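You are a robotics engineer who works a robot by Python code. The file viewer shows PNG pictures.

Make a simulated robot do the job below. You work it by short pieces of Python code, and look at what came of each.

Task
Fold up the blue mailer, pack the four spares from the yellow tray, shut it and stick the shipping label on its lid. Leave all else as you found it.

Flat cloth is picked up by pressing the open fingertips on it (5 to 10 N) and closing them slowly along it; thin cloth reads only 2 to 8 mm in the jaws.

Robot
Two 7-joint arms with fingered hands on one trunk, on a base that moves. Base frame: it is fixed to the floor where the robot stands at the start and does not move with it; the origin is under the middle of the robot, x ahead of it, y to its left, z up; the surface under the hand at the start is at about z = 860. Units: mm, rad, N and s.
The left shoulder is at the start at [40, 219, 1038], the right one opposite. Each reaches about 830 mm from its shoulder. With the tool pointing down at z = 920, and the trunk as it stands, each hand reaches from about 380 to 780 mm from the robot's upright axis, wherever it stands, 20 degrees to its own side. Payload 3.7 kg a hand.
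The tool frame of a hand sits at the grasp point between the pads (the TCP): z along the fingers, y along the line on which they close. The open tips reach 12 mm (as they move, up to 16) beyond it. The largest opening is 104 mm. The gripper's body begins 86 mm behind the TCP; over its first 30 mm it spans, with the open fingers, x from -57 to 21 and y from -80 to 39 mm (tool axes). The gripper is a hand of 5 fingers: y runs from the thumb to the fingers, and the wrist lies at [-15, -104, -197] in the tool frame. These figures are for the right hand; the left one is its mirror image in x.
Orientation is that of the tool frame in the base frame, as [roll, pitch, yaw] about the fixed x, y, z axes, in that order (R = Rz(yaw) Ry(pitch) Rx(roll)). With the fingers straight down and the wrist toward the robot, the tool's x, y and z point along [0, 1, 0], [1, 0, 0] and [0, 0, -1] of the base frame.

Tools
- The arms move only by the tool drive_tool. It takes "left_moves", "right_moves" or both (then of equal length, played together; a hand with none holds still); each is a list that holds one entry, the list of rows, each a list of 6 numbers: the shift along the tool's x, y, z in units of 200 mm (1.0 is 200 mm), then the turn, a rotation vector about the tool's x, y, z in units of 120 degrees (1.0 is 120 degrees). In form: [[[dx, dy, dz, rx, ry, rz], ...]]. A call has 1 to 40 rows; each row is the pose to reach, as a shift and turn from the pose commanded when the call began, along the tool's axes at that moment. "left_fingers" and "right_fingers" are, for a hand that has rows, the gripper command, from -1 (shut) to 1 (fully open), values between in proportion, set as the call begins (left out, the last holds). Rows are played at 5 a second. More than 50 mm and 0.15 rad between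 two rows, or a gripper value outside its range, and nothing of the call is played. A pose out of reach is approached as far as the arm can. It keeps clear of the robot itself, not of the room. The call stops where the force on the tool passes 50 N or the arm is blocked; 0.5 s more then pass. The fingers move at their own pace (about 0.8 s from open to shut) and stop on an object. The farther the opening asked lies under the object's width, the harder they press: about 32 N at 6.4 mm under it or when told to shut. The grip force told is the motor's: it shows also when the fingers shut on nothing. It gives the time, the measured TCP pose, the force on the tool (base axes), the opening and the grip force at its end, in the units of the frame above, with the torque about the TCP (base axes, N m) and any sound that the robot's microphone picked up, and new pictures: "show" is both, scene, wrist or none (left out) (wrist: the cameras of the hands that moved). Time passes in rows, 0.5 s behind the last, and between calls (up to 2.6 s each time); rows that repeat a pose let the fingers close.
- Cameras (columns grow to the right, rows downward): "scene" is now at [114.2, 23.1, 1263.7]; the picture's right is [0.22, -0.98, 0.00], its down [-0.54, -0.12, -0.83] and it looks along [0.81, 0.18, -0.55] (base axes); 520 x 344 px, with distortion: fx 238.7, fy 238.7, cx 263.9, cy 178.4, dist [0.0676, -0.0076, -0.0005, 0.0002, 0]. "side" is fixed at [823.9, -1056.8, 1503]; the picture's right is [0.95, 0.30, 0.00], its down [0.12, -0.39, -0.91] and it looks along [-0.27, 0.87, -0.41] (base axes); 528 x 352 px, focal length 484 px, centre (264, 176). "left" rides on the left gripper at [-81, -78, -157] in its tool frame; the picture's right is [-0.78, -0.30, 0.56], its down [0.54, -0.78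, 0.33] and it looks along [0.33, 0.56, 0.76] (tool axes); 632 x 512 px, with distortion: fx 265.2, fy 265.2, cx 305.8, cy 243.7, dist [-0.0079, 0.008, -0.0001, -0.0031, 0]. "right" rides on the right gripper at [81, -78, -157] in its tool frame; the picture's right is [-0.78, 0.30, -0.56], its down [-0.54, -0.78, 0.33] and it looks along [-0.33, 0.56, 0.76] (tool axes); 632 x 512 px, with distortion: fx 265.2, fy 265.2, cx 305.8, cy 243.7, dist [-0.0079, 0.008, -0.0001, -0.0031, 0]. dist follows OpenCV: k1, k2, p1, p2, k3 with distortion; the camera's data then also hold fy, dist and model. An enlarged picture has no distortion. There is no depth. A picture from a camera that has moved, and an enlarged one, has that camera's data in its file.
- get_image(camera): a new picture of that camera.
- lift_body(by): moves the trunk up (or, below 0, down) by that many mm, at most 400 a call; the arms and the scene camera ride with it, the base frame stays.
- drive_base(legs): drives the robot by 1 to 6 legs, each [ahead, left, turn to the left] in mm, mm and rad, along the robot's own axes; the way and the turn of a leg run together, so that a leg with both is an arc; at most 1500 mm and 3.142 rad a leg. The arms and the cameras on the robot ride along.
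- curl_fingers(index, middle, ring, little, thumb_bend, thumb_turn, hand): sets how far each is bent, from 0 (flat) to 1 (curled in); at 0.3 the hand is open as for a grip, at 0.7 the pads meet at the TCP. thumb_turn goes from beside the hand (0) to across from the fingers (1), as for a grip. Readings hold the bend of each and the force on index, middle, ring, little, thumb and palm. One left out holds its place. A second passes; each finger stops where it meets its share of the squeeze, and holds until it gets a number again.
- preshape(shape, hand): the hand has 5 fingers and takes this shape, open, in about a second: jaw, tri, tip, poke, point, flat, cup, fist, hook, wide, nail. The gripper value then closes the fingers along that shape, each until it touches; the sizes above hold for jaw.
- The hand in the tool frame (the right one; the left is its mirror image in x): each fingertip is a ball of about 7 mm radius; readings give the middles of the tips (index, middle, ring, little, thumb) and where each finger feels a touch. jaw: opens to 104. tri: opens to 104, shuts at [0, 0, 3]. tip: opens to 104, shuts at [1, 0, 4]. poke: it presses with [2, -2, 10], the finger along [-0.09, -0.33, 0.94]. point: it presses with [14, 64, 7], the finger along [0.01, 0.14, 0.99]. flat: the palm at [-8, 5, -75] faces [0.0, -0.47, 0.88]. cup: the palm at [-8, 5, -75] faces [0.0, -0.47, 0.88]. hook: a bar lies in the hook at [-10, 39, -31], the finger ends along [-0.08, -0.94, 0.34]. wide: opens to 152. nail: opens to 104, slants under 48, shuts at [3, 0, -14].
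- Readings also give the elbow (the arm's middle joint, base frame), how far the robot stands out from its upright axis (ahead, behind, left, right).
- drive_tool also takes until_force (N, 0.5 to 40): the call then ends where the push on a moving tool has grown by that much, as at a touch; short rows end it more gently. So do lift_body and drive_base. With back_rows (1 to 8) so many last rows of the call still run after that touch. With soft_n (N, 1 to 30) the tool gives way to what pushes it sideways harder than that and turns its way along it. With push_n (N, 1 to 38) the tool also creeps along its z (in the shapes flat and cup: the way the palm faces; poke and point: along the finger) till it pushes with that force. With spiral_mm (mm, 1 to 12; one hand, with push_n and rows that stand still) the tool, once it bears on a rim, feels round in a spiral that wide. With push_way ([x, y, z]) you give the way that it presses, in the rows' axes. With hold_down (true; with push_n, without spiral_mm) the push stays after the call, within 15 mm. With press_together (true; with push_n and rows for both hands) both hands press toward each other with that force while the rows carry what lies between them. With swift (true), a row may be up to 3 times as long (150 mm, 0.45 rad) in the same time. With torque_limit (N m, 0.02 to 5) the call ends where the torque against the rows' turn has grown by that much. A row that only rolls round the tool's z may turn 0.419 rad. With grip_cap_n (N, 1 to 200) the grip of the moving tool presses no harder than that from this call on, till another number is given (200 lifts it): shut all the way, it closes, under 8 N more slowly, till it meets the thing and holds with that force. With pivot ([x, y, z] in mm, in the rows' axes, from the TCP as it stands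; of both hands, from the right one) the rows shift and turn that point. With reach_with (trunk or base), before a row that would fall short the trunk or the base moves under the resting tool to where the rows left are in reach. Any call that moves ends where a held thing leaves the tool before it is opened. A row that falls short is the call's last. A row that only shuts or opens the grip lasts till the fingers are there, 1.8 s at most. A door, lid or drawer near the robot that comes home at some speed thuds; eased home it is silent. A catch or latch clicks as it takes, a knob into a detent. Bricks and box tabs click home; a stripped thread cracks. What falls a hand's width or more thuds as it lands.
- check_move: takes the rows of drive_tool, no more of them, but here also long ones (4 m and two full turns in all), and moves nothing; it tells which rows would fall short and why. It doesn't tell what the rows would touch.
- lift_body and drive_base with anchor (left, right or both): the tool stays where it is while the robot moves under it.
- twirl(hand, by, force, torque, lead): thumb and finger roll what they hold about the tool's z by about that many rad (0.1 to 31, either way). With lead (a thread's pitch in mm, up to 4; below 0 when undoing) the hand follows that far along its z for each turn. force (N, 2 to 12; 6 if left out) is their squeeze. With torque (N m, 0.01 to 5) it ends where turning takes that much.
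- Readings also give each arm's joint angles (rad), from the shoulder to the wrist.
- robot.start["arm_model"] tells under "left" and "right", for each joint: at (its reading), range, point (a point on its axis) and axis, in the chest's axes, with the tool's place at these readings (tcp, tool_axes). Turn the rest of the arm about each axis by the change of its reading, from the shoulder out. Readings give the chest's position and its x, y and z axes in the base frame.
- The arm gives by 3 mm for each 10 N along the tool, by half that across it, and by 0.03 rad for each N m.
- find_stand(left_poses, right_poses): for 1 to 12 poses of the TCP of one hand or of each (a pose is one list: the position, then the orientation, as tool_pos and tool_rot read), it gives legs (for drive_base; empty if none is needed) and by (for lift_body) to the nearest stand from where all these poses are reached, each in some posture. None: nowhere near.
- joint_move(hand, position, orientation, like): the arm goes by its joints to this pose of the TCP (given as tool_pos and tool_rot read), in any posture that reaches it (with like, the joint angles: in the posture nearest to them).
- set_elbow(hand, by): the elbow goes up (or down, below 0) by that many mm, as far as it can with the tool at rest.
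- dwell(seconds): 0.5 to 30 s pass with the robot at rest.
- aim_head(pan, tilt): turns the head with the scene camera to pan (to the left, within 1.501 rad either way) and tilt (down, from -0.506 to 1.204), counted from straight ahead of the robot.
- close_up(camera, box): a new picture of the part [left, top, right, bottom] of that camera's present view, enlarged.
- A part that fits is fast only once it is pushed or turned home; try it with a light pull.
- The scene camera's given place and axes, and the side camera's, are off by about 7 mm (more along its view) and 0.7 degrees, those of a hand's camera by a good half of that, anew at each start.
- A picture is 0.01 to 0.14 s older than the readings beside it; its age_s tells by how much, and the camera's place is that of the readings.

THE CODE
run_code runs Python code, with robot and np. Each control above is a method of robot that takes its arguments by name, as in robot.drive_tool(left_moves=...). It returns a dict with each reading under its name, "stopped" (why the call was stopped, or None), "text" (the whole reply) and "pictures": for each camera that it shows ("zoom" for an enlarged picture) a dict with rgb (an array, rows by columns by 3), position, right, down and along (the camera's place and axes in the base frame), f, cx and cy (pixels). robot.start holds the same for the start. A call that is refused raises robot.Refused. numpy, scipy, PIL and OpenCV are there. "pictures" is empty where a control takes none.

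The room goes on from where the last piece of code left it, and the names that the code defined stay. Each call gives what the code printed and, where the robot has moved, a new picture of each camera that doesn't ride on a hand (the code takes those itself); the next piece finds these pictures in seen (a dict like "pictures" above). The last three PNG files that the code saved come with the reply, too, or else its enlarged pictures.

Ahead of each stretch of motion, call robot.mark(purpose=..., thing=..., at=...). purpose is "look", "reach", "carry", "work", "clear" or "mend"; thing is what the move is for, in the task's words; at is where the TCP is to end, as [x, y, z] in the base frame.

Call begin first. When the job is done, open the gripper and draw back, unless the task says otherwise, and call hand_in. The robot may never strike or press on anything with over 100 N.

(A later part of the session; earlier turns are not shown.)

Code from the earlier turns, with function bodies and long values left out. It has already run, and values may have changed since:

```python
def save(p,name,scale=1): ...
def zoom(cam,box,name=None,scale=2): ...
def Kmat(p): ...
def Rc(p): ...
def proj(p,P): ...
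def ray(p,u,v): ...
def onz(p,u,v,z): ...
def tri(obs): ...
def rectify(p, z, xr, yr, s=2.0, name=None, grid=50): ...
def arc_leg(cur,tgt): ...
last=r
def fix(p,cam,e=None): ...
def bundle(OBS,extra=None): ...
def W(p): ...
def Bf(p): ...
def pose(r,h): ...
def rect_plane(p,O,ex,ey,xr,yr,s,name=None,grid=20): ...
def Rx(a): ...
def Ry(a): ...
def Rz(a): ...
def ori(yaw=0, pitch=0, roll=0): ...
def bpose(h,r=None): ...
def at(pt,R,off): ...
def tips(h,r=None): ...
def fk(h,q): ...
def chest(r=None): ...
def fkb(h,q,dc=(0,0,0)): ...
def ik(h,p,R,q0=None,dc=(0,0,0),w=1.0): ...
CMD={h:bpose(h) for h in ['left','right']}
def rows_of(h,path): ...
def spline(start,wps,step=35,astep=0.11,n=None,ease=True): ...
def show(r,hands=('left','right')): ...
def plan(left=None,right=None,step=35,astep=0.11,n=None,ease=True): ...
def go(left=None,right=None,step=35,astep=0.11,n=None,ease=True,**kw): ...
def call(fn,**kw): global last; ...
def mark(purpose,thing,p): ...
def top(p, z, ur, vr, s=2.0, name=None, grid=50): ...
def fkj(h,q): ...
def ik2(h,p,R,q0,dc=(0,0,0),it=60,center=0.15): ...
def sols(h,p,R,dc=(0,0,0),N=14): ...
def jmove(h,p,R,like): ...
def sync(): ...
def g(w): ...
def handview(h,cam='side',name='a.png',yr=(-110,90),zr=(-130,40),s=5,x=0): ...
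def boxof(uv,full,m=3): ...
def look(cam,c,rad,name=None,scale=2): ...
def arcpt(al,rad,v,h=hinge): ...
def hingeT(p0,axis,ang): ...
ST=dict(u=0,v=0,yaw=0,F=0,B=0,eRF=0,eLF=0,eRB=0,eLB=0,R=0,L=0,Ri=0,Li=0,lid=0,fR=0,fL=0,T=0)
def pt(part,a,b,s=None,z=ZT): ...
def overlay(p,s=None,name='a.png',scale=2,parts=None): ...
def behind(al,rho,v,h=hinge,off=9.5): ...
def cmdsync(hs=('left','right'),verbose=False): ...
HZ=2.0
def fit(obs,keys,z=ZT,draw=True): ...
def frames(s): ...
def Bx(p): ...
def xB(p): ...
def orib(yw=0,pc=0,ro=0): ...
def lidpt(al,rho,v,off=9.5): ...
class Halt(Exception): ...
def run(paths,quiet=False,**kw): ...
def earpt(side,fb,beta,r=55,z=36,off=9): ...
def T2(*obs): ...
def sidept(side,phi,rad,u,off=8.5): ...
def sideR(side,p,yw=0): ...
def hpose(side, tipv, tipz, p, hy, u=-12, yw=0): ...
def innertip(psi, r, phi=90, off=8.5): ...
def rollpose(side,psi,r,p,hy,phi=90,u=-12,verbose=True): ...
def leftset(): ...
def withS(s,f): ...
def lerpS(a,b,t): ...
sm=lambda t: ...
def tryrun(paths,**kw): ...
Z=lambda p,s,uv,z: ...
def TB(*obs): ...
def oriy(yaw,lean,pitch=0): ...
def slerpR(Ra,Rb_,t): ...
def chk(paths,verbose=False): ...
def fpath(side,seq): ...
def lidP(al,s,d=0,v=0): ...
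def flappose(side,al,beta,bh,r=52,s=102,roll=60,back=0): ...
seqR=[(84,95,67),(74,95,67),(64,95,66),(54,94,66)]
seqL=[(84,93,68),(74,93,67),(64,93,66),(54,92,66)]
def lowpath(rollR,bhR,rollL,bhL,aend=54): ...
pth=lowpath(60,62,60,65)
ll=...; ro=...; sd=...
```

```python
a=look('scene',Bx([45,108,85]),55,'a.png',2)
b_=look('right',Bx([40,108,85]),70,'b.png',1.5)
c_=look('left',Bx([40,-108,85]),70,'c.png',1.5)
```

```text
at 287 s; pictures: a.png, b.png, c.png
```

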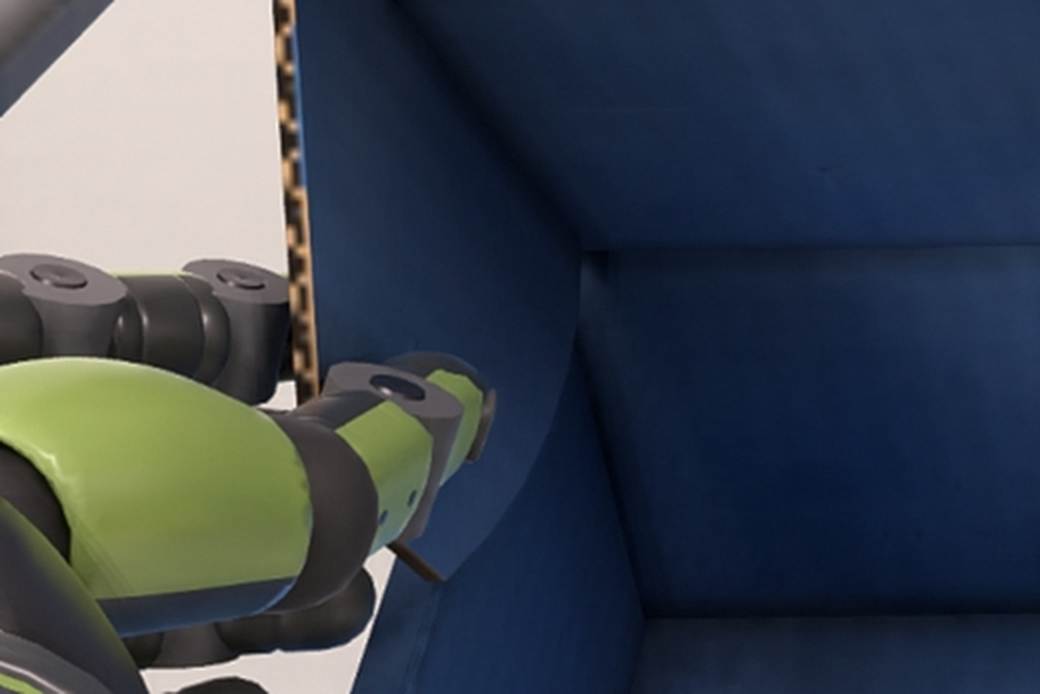

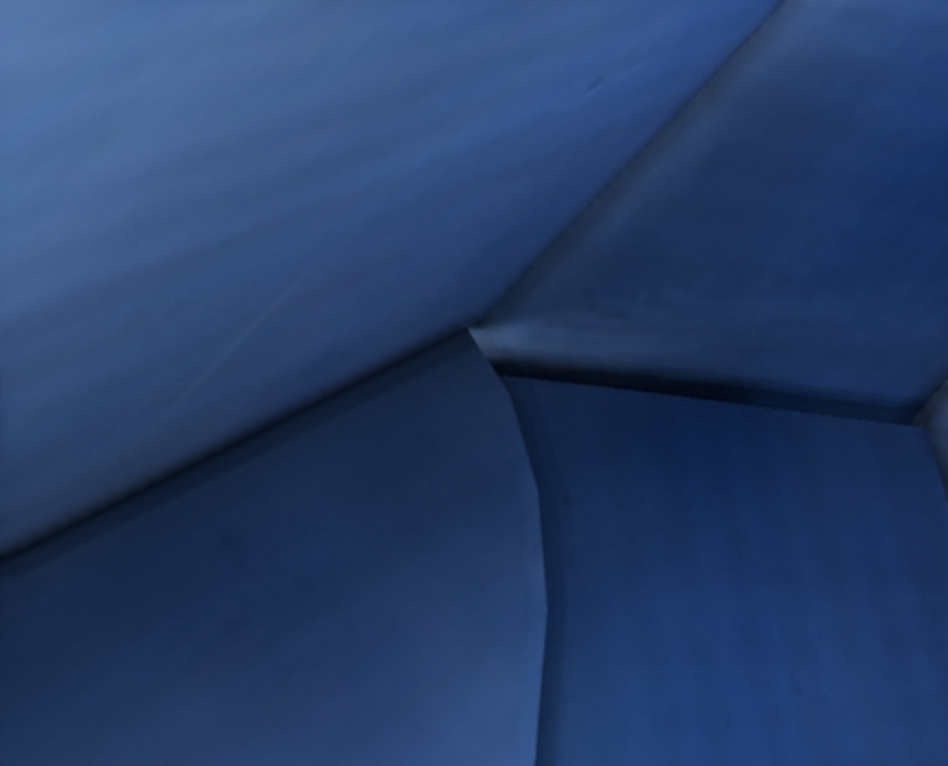

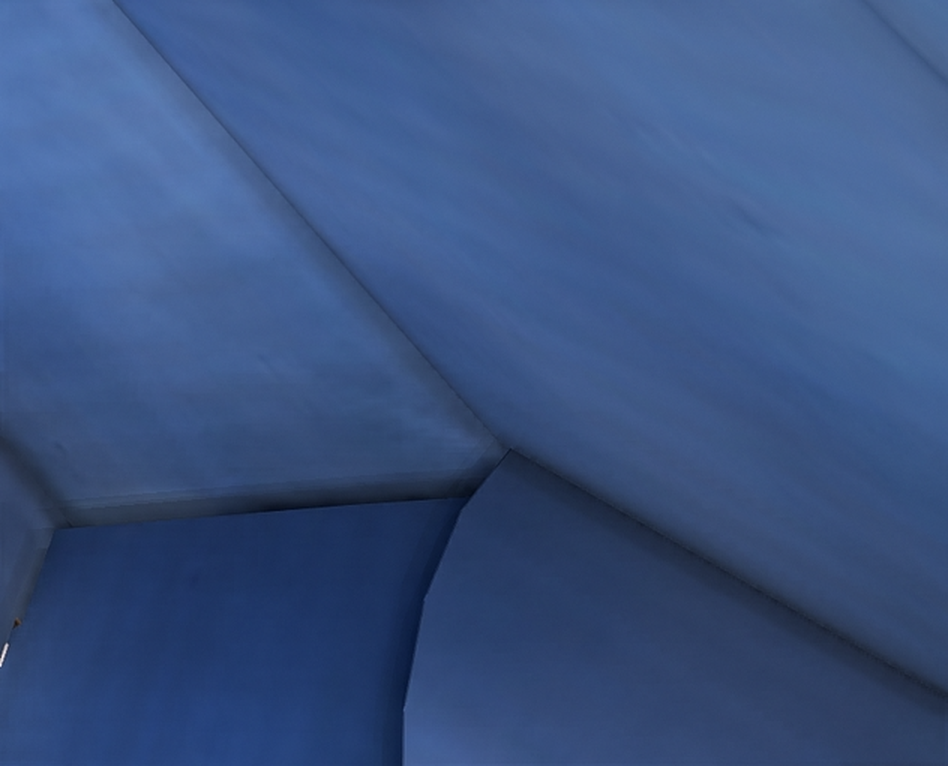

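```python
ST.update(lid=33,B=89,F=87,fR=91,fL=91)
fit([(sd,2.4,dict(bRF=(343,840),bRB=(797,834),lidR=(572,236),bwR=(803,604),bwL=(735,381))),(ro,1.5,dict(lidR=(326,92),fwR=(828,541),fR2=(566,364))),(ll,1.5,dict(lidL=(621,117),fwL=(113,545),fL2=(364,368)))],['u','v','yaw','lid','F'],z=HZ)
AL=180-ST['B']-ST['lid']; print(AL)
def tuckP(al,th,rho,off=0,v=-25):
    c=lidP(al,150,0,v); a=np.radians(al-th)
    return c+rho*np.array([-np.cos(a),0,np.sin(a)])+off*np.array([np.sin(a),0,np.cos(a)])
def tuckpose(al,th,p,rho=58,back=0,v=-25):
    R=orib(0,p); return (Bx(tuckP(al,th,rho,0,v))-(back+3)*R[:,2],R)
p,R=CMD['right']; tp=tuckpose(AL,0,90-AL,back=34)
wr=[(p-R[:,2]*40+Bx([0,-8,0])-Bx([0,0,0]),R),(Bx([-92,-150,200]),slerpR(R,tp[1],.3)),(Bx([-104,-110,268]),slerpR(R,tp[1],.72)),(Bx([-78,-45,300]),tp[1]),tp]
prr=[(p,R),(p-R[:,2]*4,R)]+spline((p-R[:,2]*4,R),wr,32,.12)
chk({'right':prr})
def handpts(h,p,R,open_=40):
    k=1 if h=='right' else -1; hy=open_/2+7
    P=[(6,hy,4),(-11,hy,4),(-28,hy,0),(-43,hy,-15),(0,-hy,2),(8,hy+22,-35),(-28,hy+22,-35),(-50,hy+15,-45),(0,-hy-15,-25),(10,-50,-70),(15,30,-85),(-50,30,-85),(0,-70,-120),(81,-78,-157),(50,-80,-150),(-15,-104,-197)]
    rad=[7,7,7,7,7,9,9,8,9,15,12,12,25,26,8,55]
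    return p+np.array([(k*x,y,z) for x,y,z in P])@R.T,np.array(rad)
def lidclear(h,path,al,th=0,open_=40):
    S=np.array([Bx(lidP(al,s,0,v)) for s in range(0,151,10) for v in range(-107,108,10)]+[Bx(tuckP(al,th,r_,0,v)) for r_ in range(0,77,8) for v in range(-101,102,10)])
    out=[]
    for p,R in path:
        P,rad=handpts(h,p,R,open_); d=np.linalg.norm(P[:,None]-S[None],axis=2).min(1)-rad; out.append((int(d.min()),int(d.argmin())))
    return out
print(lidclear('right',prr,AL))
PL,rl=handpts('left',*bpose('left'),0)
print([int((np.linalg.norm(handpts('right',p,R)[0][:,None]-PL[None],axis=2)-rl[None]-handpts('right',p,R)[1][:,None]).min()) for p,R in prr+[tuckpose(AL,0,90-AL)]])
```

```text
{'u': -33.6, 'v': -187.6, 'yaw': 1.3, 'lid': 32.0, 'F': 90.5} rms mm 2.35 max 7.1
59.0
reach ok (17 rows)
[(37, 0), (39, 0), (54, 0), (64, 0), (72, 0), (78, 0), (84, 0), (79, 0), (68, 0), (55, 0), (44, 0), (39, 0), (39, 0), (38, 1), (36, 1), (30, 0), (26, 0)]
[68, 70, 85, 99, 115, 131, 141, 140, 137, 132, 126, 121, 115, 102, 86, 72, 61, 29]
at 287 s; pictures: scene, side
```

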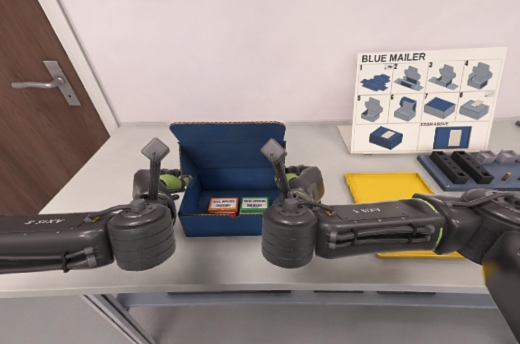

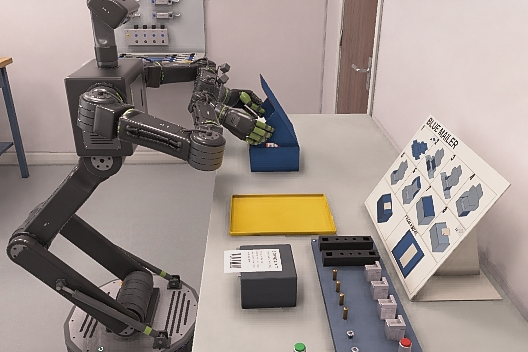

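```python
d0=Rz(ST['yaw'])@np.array([-0.85,-0.12,0.5])
wr=[(p+d0*42,R),(Bx([-96,-142,202]),slerpR(R,tp[1],.3)),(Bx([-104,-108,268]),slerpR(R,tp[1],.72)),(Bx([-78,-45,300]),tp[1]),tp]
prr=[(p,R),(p+d0*4,R)]+spline((p+d0*4,R),wr,32,.12)
if chk({'right':prr}):
    mark('reach','front tuck flap of the lid',tp[0])
    r=tryrun({'right':prr},right_fingers=g(40)); show(last,['left'])
    sd=look('side',Bx([0,-60,170]),150,'a.png',2.4)
    ro=look('right',Bx([-30,-10,250]),110,'b.png',1.5)
    a=look('scene',Bx([0,0,120]),220,'c.png',2.4)
```

```text
right hand would fall short: row 3, 4, 5 (row 3: joint 6, 7 at its end (1 is at the shoulder); short by 10.0 mm and 0.0 rad; another posture of the arm reaches the last pose; with reach_with the robot looks for a place from which the rows are in reach)
right fingertips at the last pose, as now bent (base frame): [[359.0, 399.0, 1152.0], [362.0, 381.0, 1150.0], [363.0, 364.0, 1154.0], [362.0, 348.0, 1163.0], [345.0, 386.0, 1144.0]]
at 287 s; pictures: scene, side
```

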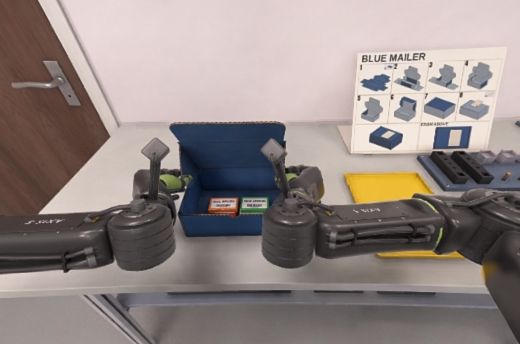

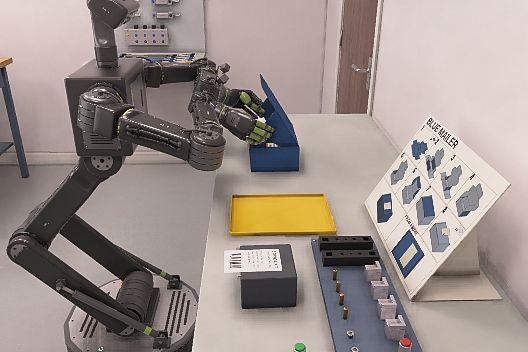

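```python
wr=[(p+d0*42,slerpR(R,tp[1],.12)),(Bx([-96,-142,202]),slerpR(R,tp[1],.38)),(Bx([-104,-108,268]),slerpR(R,tp[1],.75)),(Bx([-78,-45,300]),tp[1]),tp]
prr=[(p,R),(p+d0*4,slerpR(R,tp[1],.012))]; prr+=spline(prr[-1],wr,32,.12)
if chk({'right':prr}):
    mark('reach','front tuck flap of the lid',tp[0])
    r=tryrun({'right':prr},right_fingers=g(40)); show(last,['left'])
    sd=look('side',Bx([0,-60,170]),150,'a.png',2.4)
    ro=look('right',Bx([-30,-10,250]),110,'b.png',1.5)
    a=look('scene',Bx([0,0,120]),220,'c.png',2.4)
```

```text
reach ok (16 rows)
t 291.2 stopped: None
right tcp [ -79.7 -213.1  292.2] F [0.3 0.2 0.5] w 40.7 ff [0.0, 0.0, 0.0, 0.1, 0.0, 0.1] idx [ -54.8 -206.7  302.8] thb [-101.7 -213.7  274.7]
  > left_touch: [[-6.3, -0.9, 4.7], -, -, -, [-1.4, -5.7, 1.0]]
  > right joints allow a turn about the tool's z of: [1.745, -4.014]
t 291.2 stopped: None
left tcp [-56.3 -82.  136.5] F [0.3 0.1 2. ] w 0.0 ff [7.9, 0.1, 0.1, 0.0, 7.5, 0.0] idx [-48.4 -82.5 139.8] thb [-59.  -93.4 135.2]
  > left_touch: [[-6.3, -0.9, 4.7], -, -, -, [-1.4, -5.7, 1.0]]
  > right joints allow a turn about the tool's z of: [1.745, -4.014]
at 291 s; pictures: scene, side, a.png, b.png, c.png
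```

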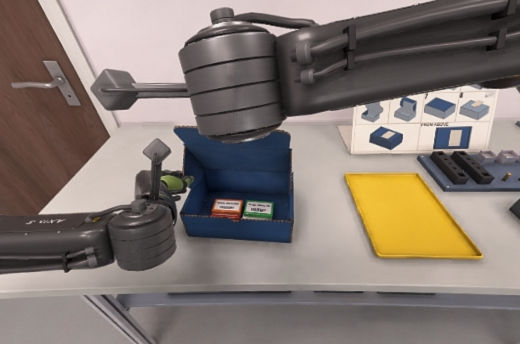

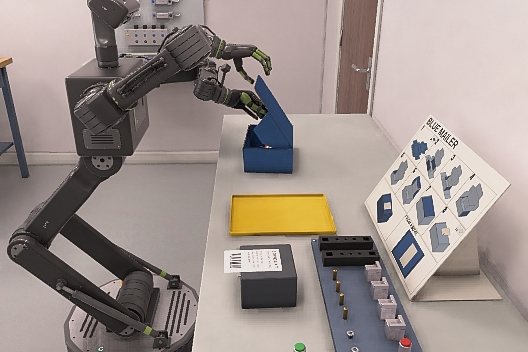

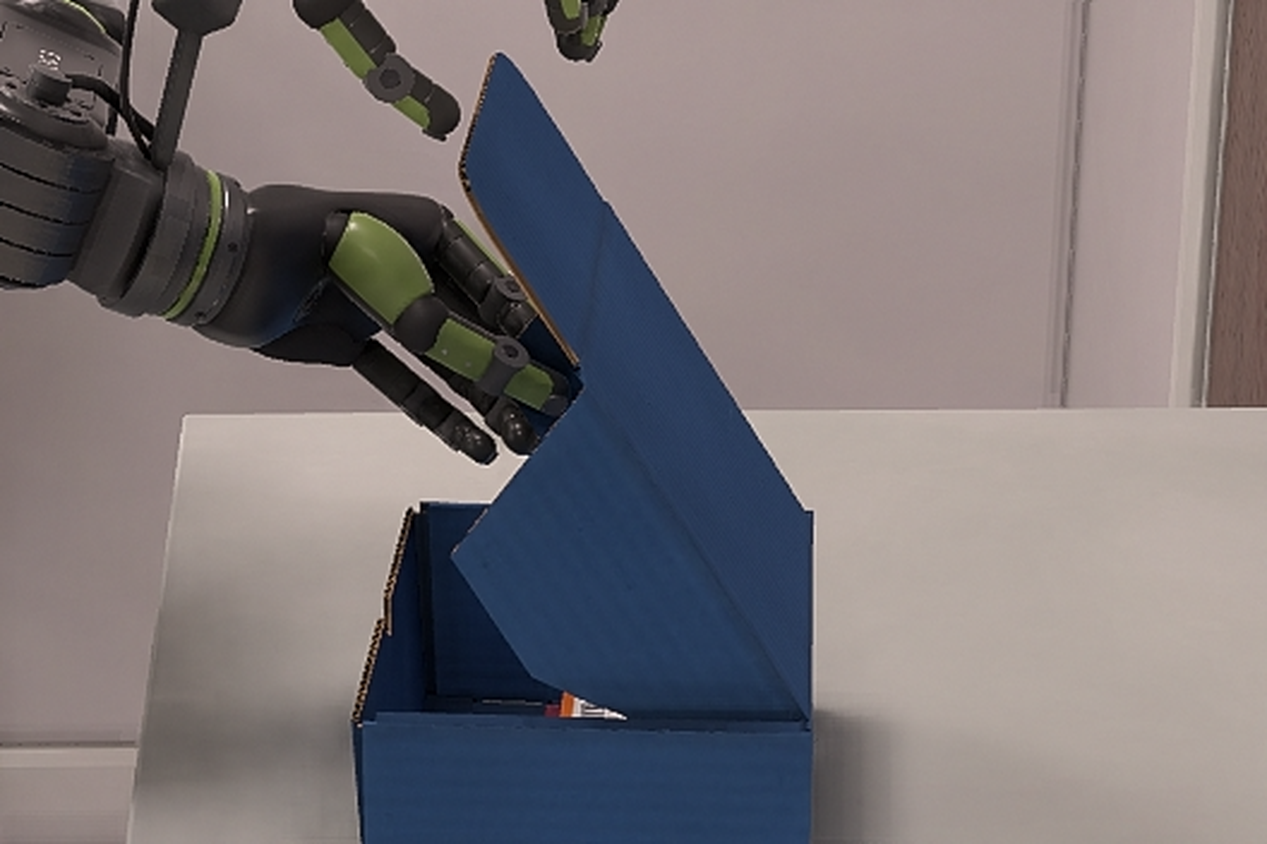

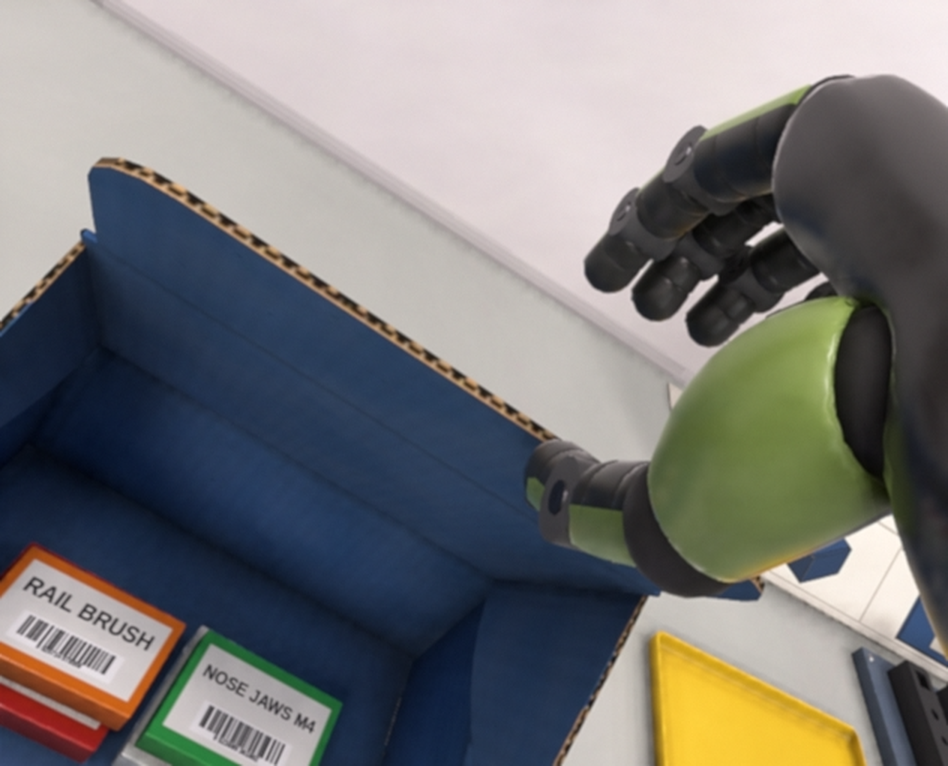

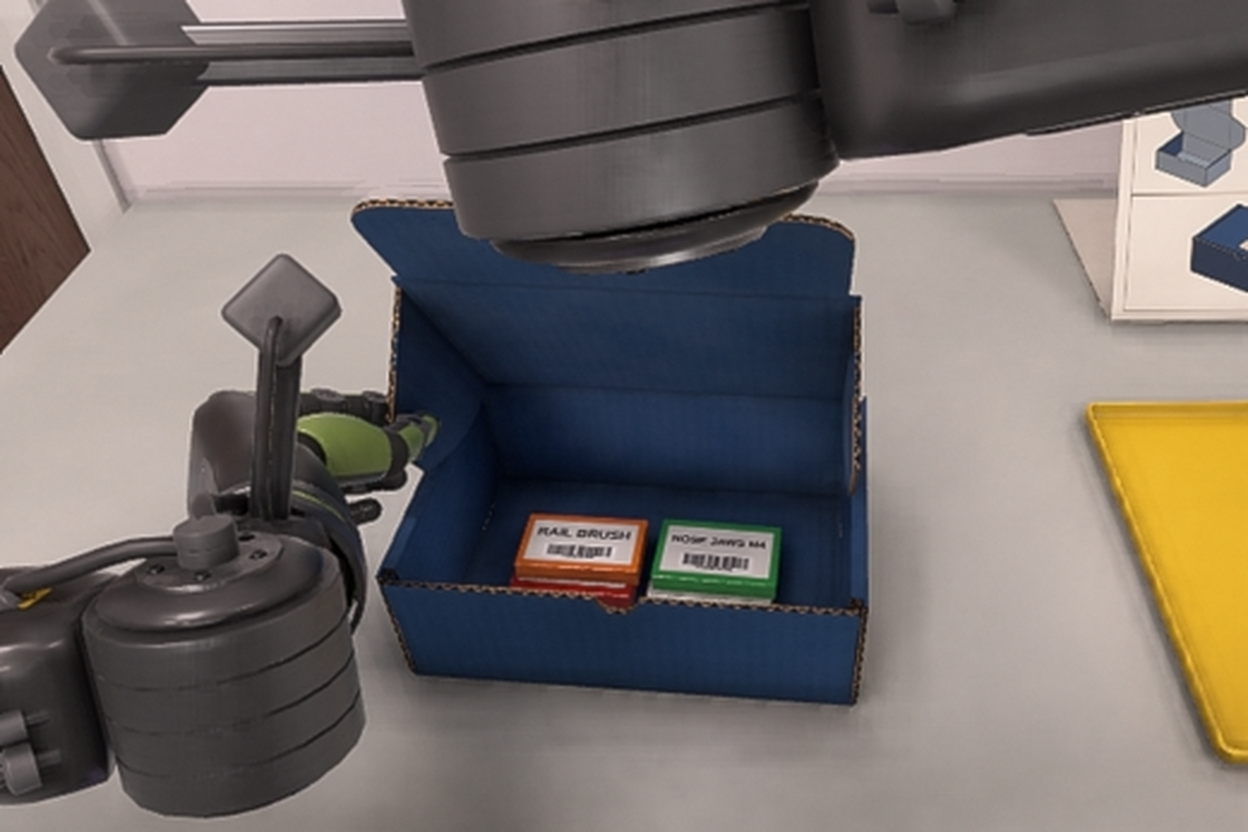

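```python
fit([(a,2.4,dict(bLF=(415,673),bRF=(853,703),nL=(596,600),nR=(636,603),lidL=(392,277),lidR=(861,296),fwL=(384,582),fwR=(860,612))),(sd,2.4,dict(lidR=(582,369),fR2=(453,554),fR1=(531,676),bwR=(811,722),bwL=(812,512),fwR=(355,722))),(ro,1.5,dict(lidL=(84,233),lidR=(658,592)))],['u','v','yaw','lid','F','B','fR'],z=HZ)
overlay(sd,name='a.png',scale=2.4,parts=['base','F','lid','fR','T','B']); overlay(ro,name='b.png',scale=1.5,parts=['lid','T','fL','fR'])
AL=180-ST['B']-ST['lid']; print(AL, xB(pt('lid',158,0,z=HZ)), xB(pt('T',366,-25,z=HZ)), tuckP(AL,0,58))
print(T2((sd,2.4,(497,55)),(ro,1.5,(115,162))),T2((a,2.4,(375,203)),(ro,1.5,(125,165))))
```

```text
{'u': -40.2, 'v': -197.7, 'yaw': -5.1, 'lid': 30.4, 'F': 86.7, 'B': 92.4, 'fR': 90.2} rms mm 1.29 max 4.9
57.199999999999996 [75.2  0.  81.4] [-37.5 -25.  256.3] [-32.4 -25.  256.8]
(array([-48.2,  93.7, 267.5]), array([0.6, 0.6])) (array([-40.3,  92. , 263.8]), array([2.9, 2.9]))
at 291 s; pictures: a.png, b.png
```

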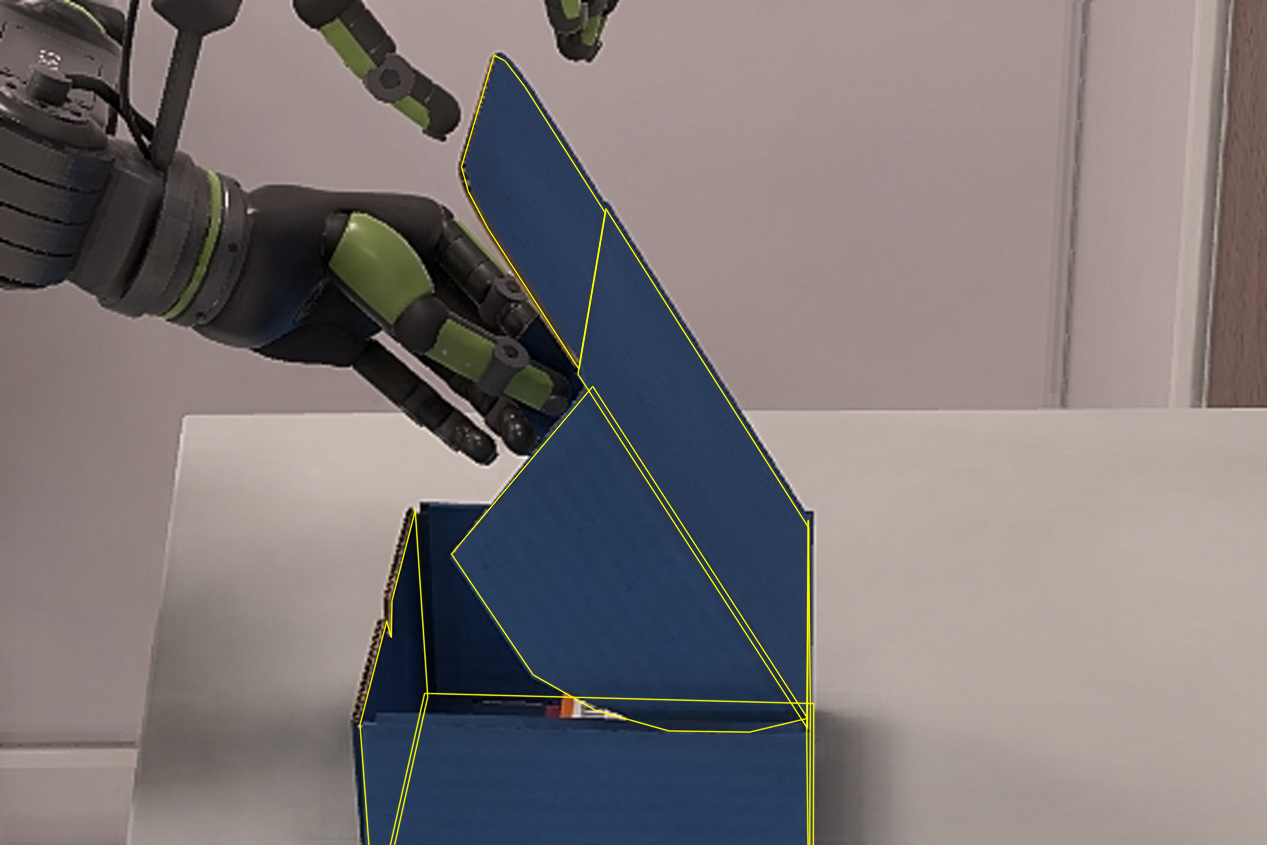

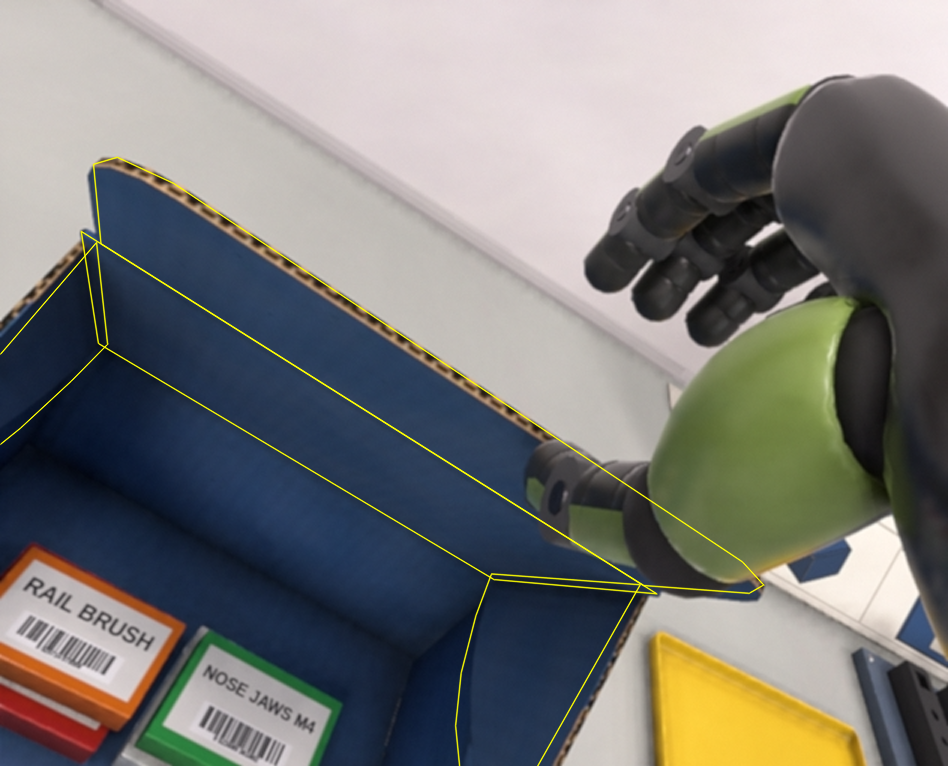

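```python
HU,HZ2=76.5,81.5
tp=tuckpose(AL,0,38)
PL,rl=handpts('left',*bpose('left'),0)
print('hand-hand',int((np.linalg.norm(handpts('right',*tp)[0][:,None]-PL[None],axis=2)-rl[None]-handpts('right',*tp)[1][:,None]).min()))
pth=plan(right=[tp],n=4)
if chk(pth):
    mark('reach','front tuck flap of the lid',tp[0])
    r=tryrun(pth,right_fingers=g(30))
    r=tryrun({'right':[tp]*2},right_fingers=-1,grip_cap_n=10); show(last,['left'])
pl,Rl=CMD['left']; RS=orib(-82,0); bs=(Bx([94.5,-22,66]),RS)
d0=Rz(ST['yaw'])@np.array([-0.85,0.2,0.45])
wl=[(pl+d0*42,slerpR(Rl,RS,.08)),(Bx([-58,178,158]),slerpR(Rl,RS,.3)),(Bx([20,195,150]),slerpR(Rl,RS,.62)),(Bx([98,130,135]),slerpR(Rl,RS,.9)),(Bx([106,20,112]),RS),(Bx([99,-20,84]),RS),bs]
pll=[(pl,Rl),(pl+d0*4,slerpR(Rl,RS,.008))]; pll+=spline(pll[-1],wl,40,.135); N=len(pll)
als=[AL+(45-AL)*sm((i-6)/8) for i in range(N)]
prr=[tuckpose(al,0,38+(AL-al)) for al in als]
chk({'left':pll,'right':prr})
print([lidclear('left',[ps],al,0,30)[0] for ps,al in zip(pll,als)])
print([int((np.linalg.norm(handpts('right',*a_,0)[0][:,None]-handpts('left',*b_,30)[0][None],axis=2)-rl[None]-rl[:,None]).min()) for a_,b_ in zip(prr,pll)])
ro=look('right',Bx([-30,-10,250]),90,'b.png',1.5)
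```

```text
hand-hand 22
reach ok (4 rows)
t 293.1 stopped: None
right tcp [ -80.8 -220.2  257.8] F [ 0.6 -0.5 -1.1] w 30.3 ff [0.0, 0.0, 0.0, 0.0, 0.1, 0.0] idx [ -60.1 -216.   268.7] thb [ -96.4 -219.2  240.8]
  > left_touch: [[-7.3, -0.9, 5.1], -, -, -, [0.1, -6.8, 0.9]]
  > right joints allow a turn about the tool's z of: [1.222, -4.538]
t 295.0 stopped: None
right tcp [ -80.9 -220.2  257.8] F [-0.6  0.1  0.7] w 0.0 ff [4.1, 1.6, 2.3, 1.6, 10.0, 0.0] idx [ -74.9 -214.2  257.5] thb [ -87.4 -220.2  249. ]
  > left_mean force: [-0.28, 0.14, 2.05]
  > left_touch: [[-7.1, -1.6, 4.7], -, -, -, [0.7, -6.3, 0.5]]
  > right_mean force: [-0.31, -0.02, 0.38]
  > right_touch: [[6.1, -0.9, 3.8], [-11.3, -1.3, 2.3], [-26.7, -0.7, 0.7], [-43.0, -1.1, -12.0], [-0.7, -4.1, 3.3]]
  > right joints allow a turn about the tool's z of: [1.222, -4.538]
t 295.0 stopped: None
left tcp [-56.2 -81.8 136.3] F [-0.1  1.   3. ] w 0.0 ff [8.3, 0.1, 0.0, 0.0, 8.0, 0.1] idx [-48.3 -82.3 139.6] thb [-58.9 -93.3 135. ]
  > left_mean force: [-0.28, 0.14, 2.05]
  > left_touch: [[-7.1, -1.6, 4.7], -, -, -, [0.7, -6.3, 0.5]]
  > right_mean force: [-0.31, -0.02, 0.38]
  > right_touch: [[6.1, -0.9, 3.8], [-11.3, -1.3, 2.3], [-26.7, -0.7, 0.7], [-43.0, -1.1, -12.0], [-0.7, -4.1, 3.3]]
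  > right joints allow a turn about the tool's z of: [1.222, -4.538]
left hand would fall short: row 4, 5, 6, 7, 8 (row 4: joint 4 at its end (1 is at the shoulder); short by 10.0 mm and 0.07 rad; another posture of the arm reaches the last pose; with reach_with the robot looks for a place from which the rows are in reach)
left fingertips at the last pose, as now bent (base frame): [[474.0, 413.0, 921.0], [489.0, 419.0, 923.0], [504.0, 430.0, 925.0], [519.0, 433.0, 937.0], [473.0, 429.0, 922.0]]
right fingertips at the last pose, as now bent (base frame): [[321.0, 381.0, 1090.0], [326.0, 364.0, 1090.0], [327.0, 348.0, 1092.0], [322.0, 330.0, 1100.0], [313.0, 373.0, 1080.0]]
[(44, 0), (46, 0), (55, 0), (61, 0), (63, 0), (68, 0), (75, 0), (81, 0), (83, 0), (79, 0), (74, 0), (71, 0), (71, 0), (72, 0), (73, 0), (71, 0), (67, 0), (61, 0), (55, 0), (49, 0), (45, 0), (36, 4), (34, 4), (28, 0), (15, 0), (7, 8)]
[23, 20, 0, -3, 5, 19, 36, 53, 66, 75, 88, 106, 127, 149, 169, 185, 200, 212, 203, 191, 175, 147, 120, 96, 70, 60]
at 295 s; pictures: scene, side, b.png
```

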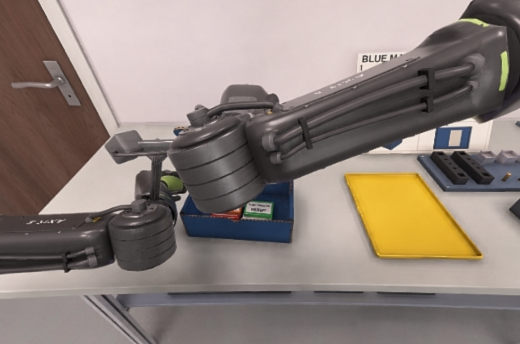

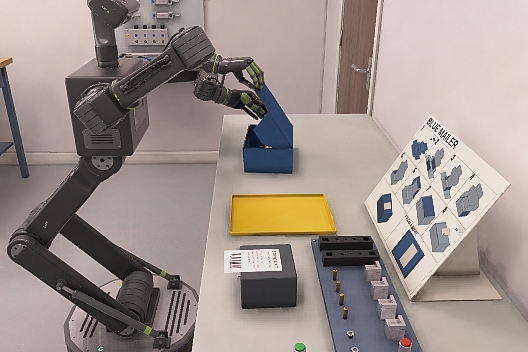

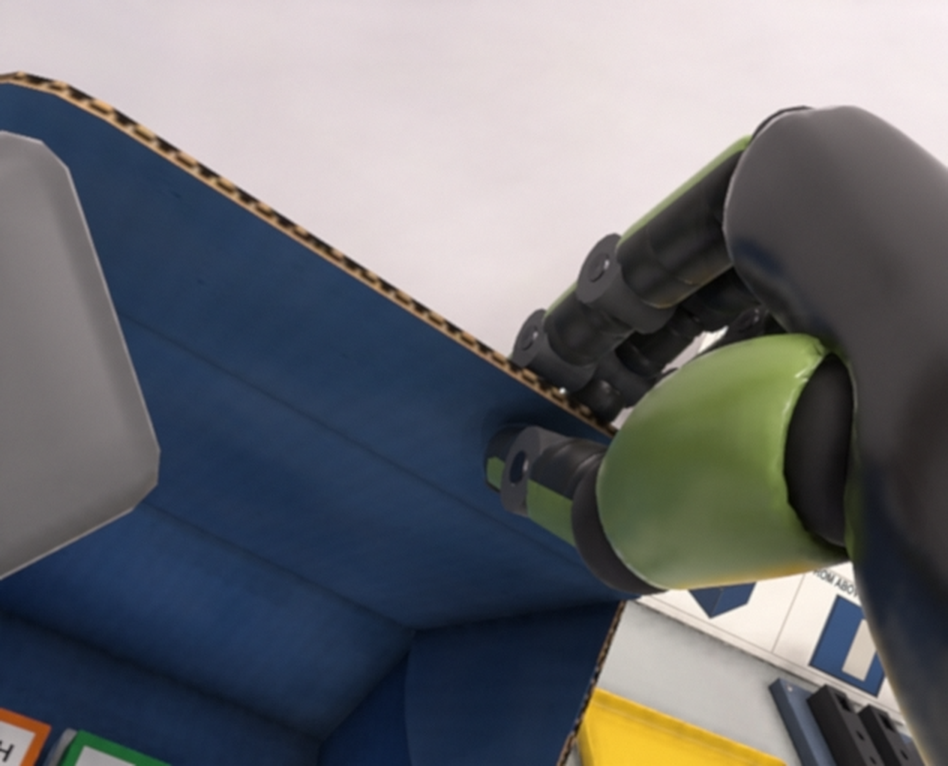

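```python
pl,Rl=CMD['left']; print(xB(pl))
P0=xB(pl)
def LP(p,bh,ro_): return (Bx(p),orib(bh,0,-ro_))
wl=[LP(P0+[-36,6,2],60,40),LP([-58,158,146],38,28),LP([-15,195,152],-8,16),LP([70,165,140],-55,6),LP([106,60,120],-80,0),LP([103,-14,92],-82,0),bs]
pll=[(pl,Rl)]; pll+=spline(pll[-1],wl,40,.135); N=len(pll)
als=[AL+(45-AL)*sm((i-8)/8) for i in range(N)]
prr=[tuckpose(al,0,38+(AL-al)) for al in als]
chk({'left':pll,'right':prr})
print([lidclear('left',[ps],al,0,30)[0] for ps,al in zip(pll,als)])
print([int((np.linalg.norm(handpts('right',*a_,0)[0][:,None]-handpts('left',*b_,30)[0][None],axis=2)-rl[None]-rl[:,None]).min()) for a_,b_ in zip(prr,pll)])
def lidcoords(P,al):
    a=np.radians(al); d=xB(P)-[HU,0,HZ2]; return np.array([-d[0]*np.cos(a)+d[2]*np.sin(a),-d[0]*np.sin(a)-d[2]*np.cos(a),d[1]]).round(0)
print('thumb s,d,v',[lidcoords(p+R@[0,-22,2],AL).tolist() for p,R in pll[:8]])
print('little',[xB(p+R@[43,22,-15]).round(0).tolist() for p,R in pll[:8]])
```

```text
[-25.2 112.8 135.5]
reach ok (27 rows)
[(44, 0), (53, 0), (61, 0), (67, 0), (70, 0), (71, 0), (71, 13), (69, 13), (71, 13), (73, 13), (74, 13), (75, 13), (77, 0), (75, 0), (72, 0), (67, 0), (63, 0), (58, 0), (53, 0), (47, 0), (39, 0), (39, 0), (37, 4), (34, 0), (27, 0), (17, 0), (7, 8)]
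[23, 16, 11, 7, -1, 4, 17, 35, 45, 54, 69, 87, 106, 126, 143, 160, 168, 175, 180, 182, 173, 156, 139, 120, 92, 73, 60]
thumb s,d,v [[103.0, 61.0, 91.0], [110.0, 74.0, 91.0], [118.0, 84.0, 93.0], [123.0, 92.0, 96.0], [126.0, 95.0, 100.0], [128.0, 95.0, 110.0], [131.0, 95.0, 124.0], [134.0, 94.0, 139.0]]
little [[-51.0, 145.0, 106.0], [-65.0, 147.0, 109.0], [-77.0, 150.0, 113.0], [-85.0, 154.0, 117.0], [-87.0, 160.0, 122.0], [-83.0, 172.0, 126.0], [-78.0, 187.0, 132.0], [-72.0, 202.0, 137.0]]
at 295 s; pictures: scene, side
```

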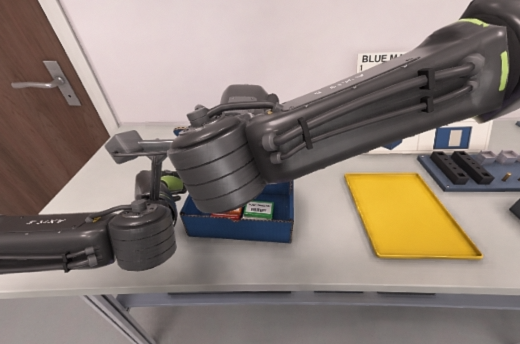

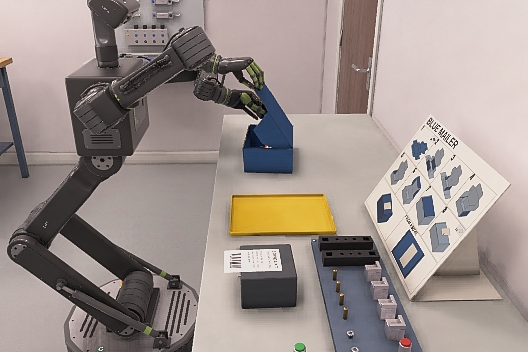

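```python
def hh(a_,b_):
    D=np.linalg.norm(handpts('right',*a_,0)[0][:,None]-handpts('left',*b_,30)[0][None],axis=2)-rl[None]-rl[:,None]; return int(D.min()),tuple(int(x) for x in np.unravel_index(D.argmin(),D.shape))
wl=[LP(P0+[-27,8,-1],58,46),LP([-46,168,136],36,33),LP([-5,200,146],-10,17),LP([72,165,138],-55,6),LP([106,60,120],-80,0),LP([103,-14,92],-82,0),bs]
pll=[(pl,Rl)]; pll+=spline(pll[-1],wl,40,.135); N=len(pll)
als=[AL+(45-AL)*sm((i-8)/8) for i in range(N)]
prr=[tuckpose(al,0,38+(AL-al)) for al in als]
chk({'left':pll,'right':prr})
print([hh(a_,b_) for a_,b_ in zip(prr,pll)][:10])
print('thumb s,d,v',[lidcoords(p+R@[0,-22,2],AL).tolist() for p,R in pll[:8]])
```

```text
reach ok (27 rows)
[(23, (13, 13)), (17, (13, 13)), (14, (13, 13)), (15, (13, 13)), (21, (13, 13)), (32, (13, 13)), (46, (13, 13)), (60, (13, 13)), (67, (13, 13)), (77, (13, 13))]
thumb s,d,v [[103.0, 61.0, 91.0], [109.0, 73.0, 92.0], [115.0, 82.0, 95.0], [118.0, 88.0, 100.0], [119.0, 90.0, 107.0], [120.0, 91.0, 122.0], [120.0, 90.0, 139.0], [120.0, 89.0, 153.0]]
at 295 s; pictures: scene, side
```

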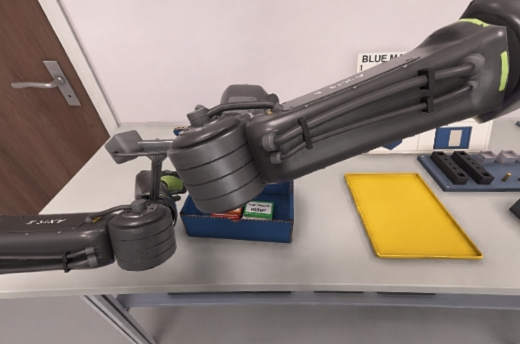

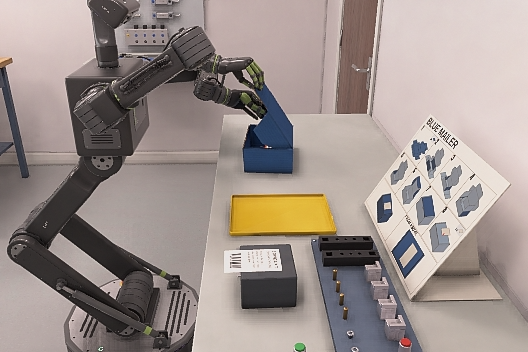

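```python
pth={'left':pll[:-2],'right':prr[:-2]}
mark('reach','back wall of the blue mailer, as a backstop',bs[0])
r=tryrun(pth,left_fingers=g(30))
sd=look('side',Bx([10,-60,130]),150,'a.png',2.4)
ro=look('right',Bx([-20,0,130]),150,'b.png',1.5)
ll=look('left',Bx([70,0,80]),130,'c.png',1.5)
print(xB(bpose('left')[0]))
```

```text
Traceback (most recent call last):
  File "code170", line 3, in <module>
    r=tryrun(pth,left_fingers=g(30))
  File "code130", line 2, in tryrun
    try: return run(paths,**kw)
                ~~~^^^^^^^^^^^^
  File "code60", line 5, in run
    r=_run0(paths,quiet,**kw)
  File "code14", line 69, in run
    r=robot.drive_tool(**{h+'_moves':[rows_of(h,p)] for h,p in paths.items()},**kw); last=r; LOG.append(r)
Refused: row 14 steps farther than a row can; nothing moved
at 295 s; pictures: scene, side
```

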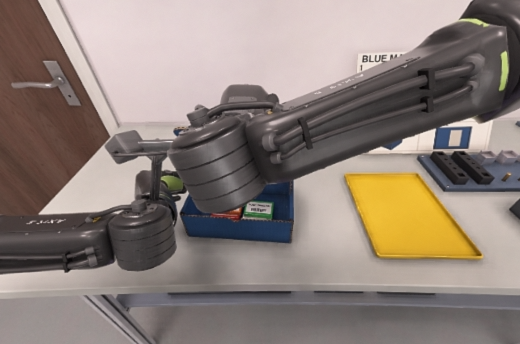

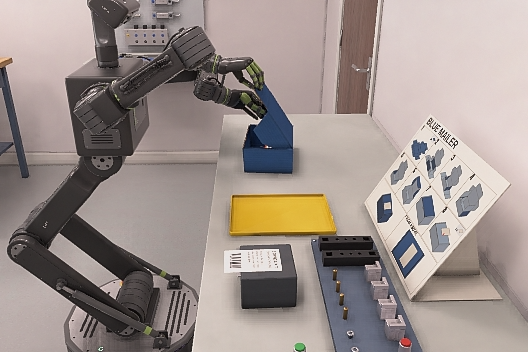

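```python
pll=[(pl,Rl)]; pll+=spline(pll[-1],wl[:-1],38,.122); N=len(pll)
als=[AL+(45-AL)*sm((i-8)/8) for i in range(N)]
prr=[tuckpose(al,0,38+(AL-al)) for al in als]
pth={'left':pll,'right':prr}
if chk(pth):
    r=tryrun(pth,left_fingers=g(30))
    sd=look('side',Bx([10,-60,130]),150,'a.png',2.4)
    ro=look('right',Bx([-20,0,130]),150,'b.png',1.5)
    ll=look('left',Bx([70,0,80]),130,'c.png',1.5)
    print(xB(bpose('left')[0]))
```

```text
reach ok (28 rows)
t 301.9 stopped: None
left tcp [  60.6 -221.4   92.1] F [ 0.4  0.8 -0.1] w 29.7 ff [0.0, 0.0, 0.1, 0.1, 0.1, 0.0] idx [  54.8 -243.4   87.8] thb [  59.  -197.8   88.5]
right tcp [-115.1 -216.9  231.1] F [-2.   0.1  4.3] w 0.0 ff [5.4, 2.3, 2.4, 1.4, 9.7, 0.0] idx [-108.6 -211.6  231.8] thb [-119.  -216.1  222.4]
  > right_touch: [[5.4, -0.6, 4.1], [-9.6, -1.8, 4.1], [-26.6, -2.3, -0.3], [-41.8, -2.2, -12.1], [0.1, -4.2, 3.1]]
  > left joints allow a turn about the tool's z of: [0.175, -2.443]
  > right joints allow a turn about the tool's z of: [0.698, -1.92]
[102.5 -14.6  92.1]
at 302 s; pictures: scene, side, a.png, b.png, c.png
```

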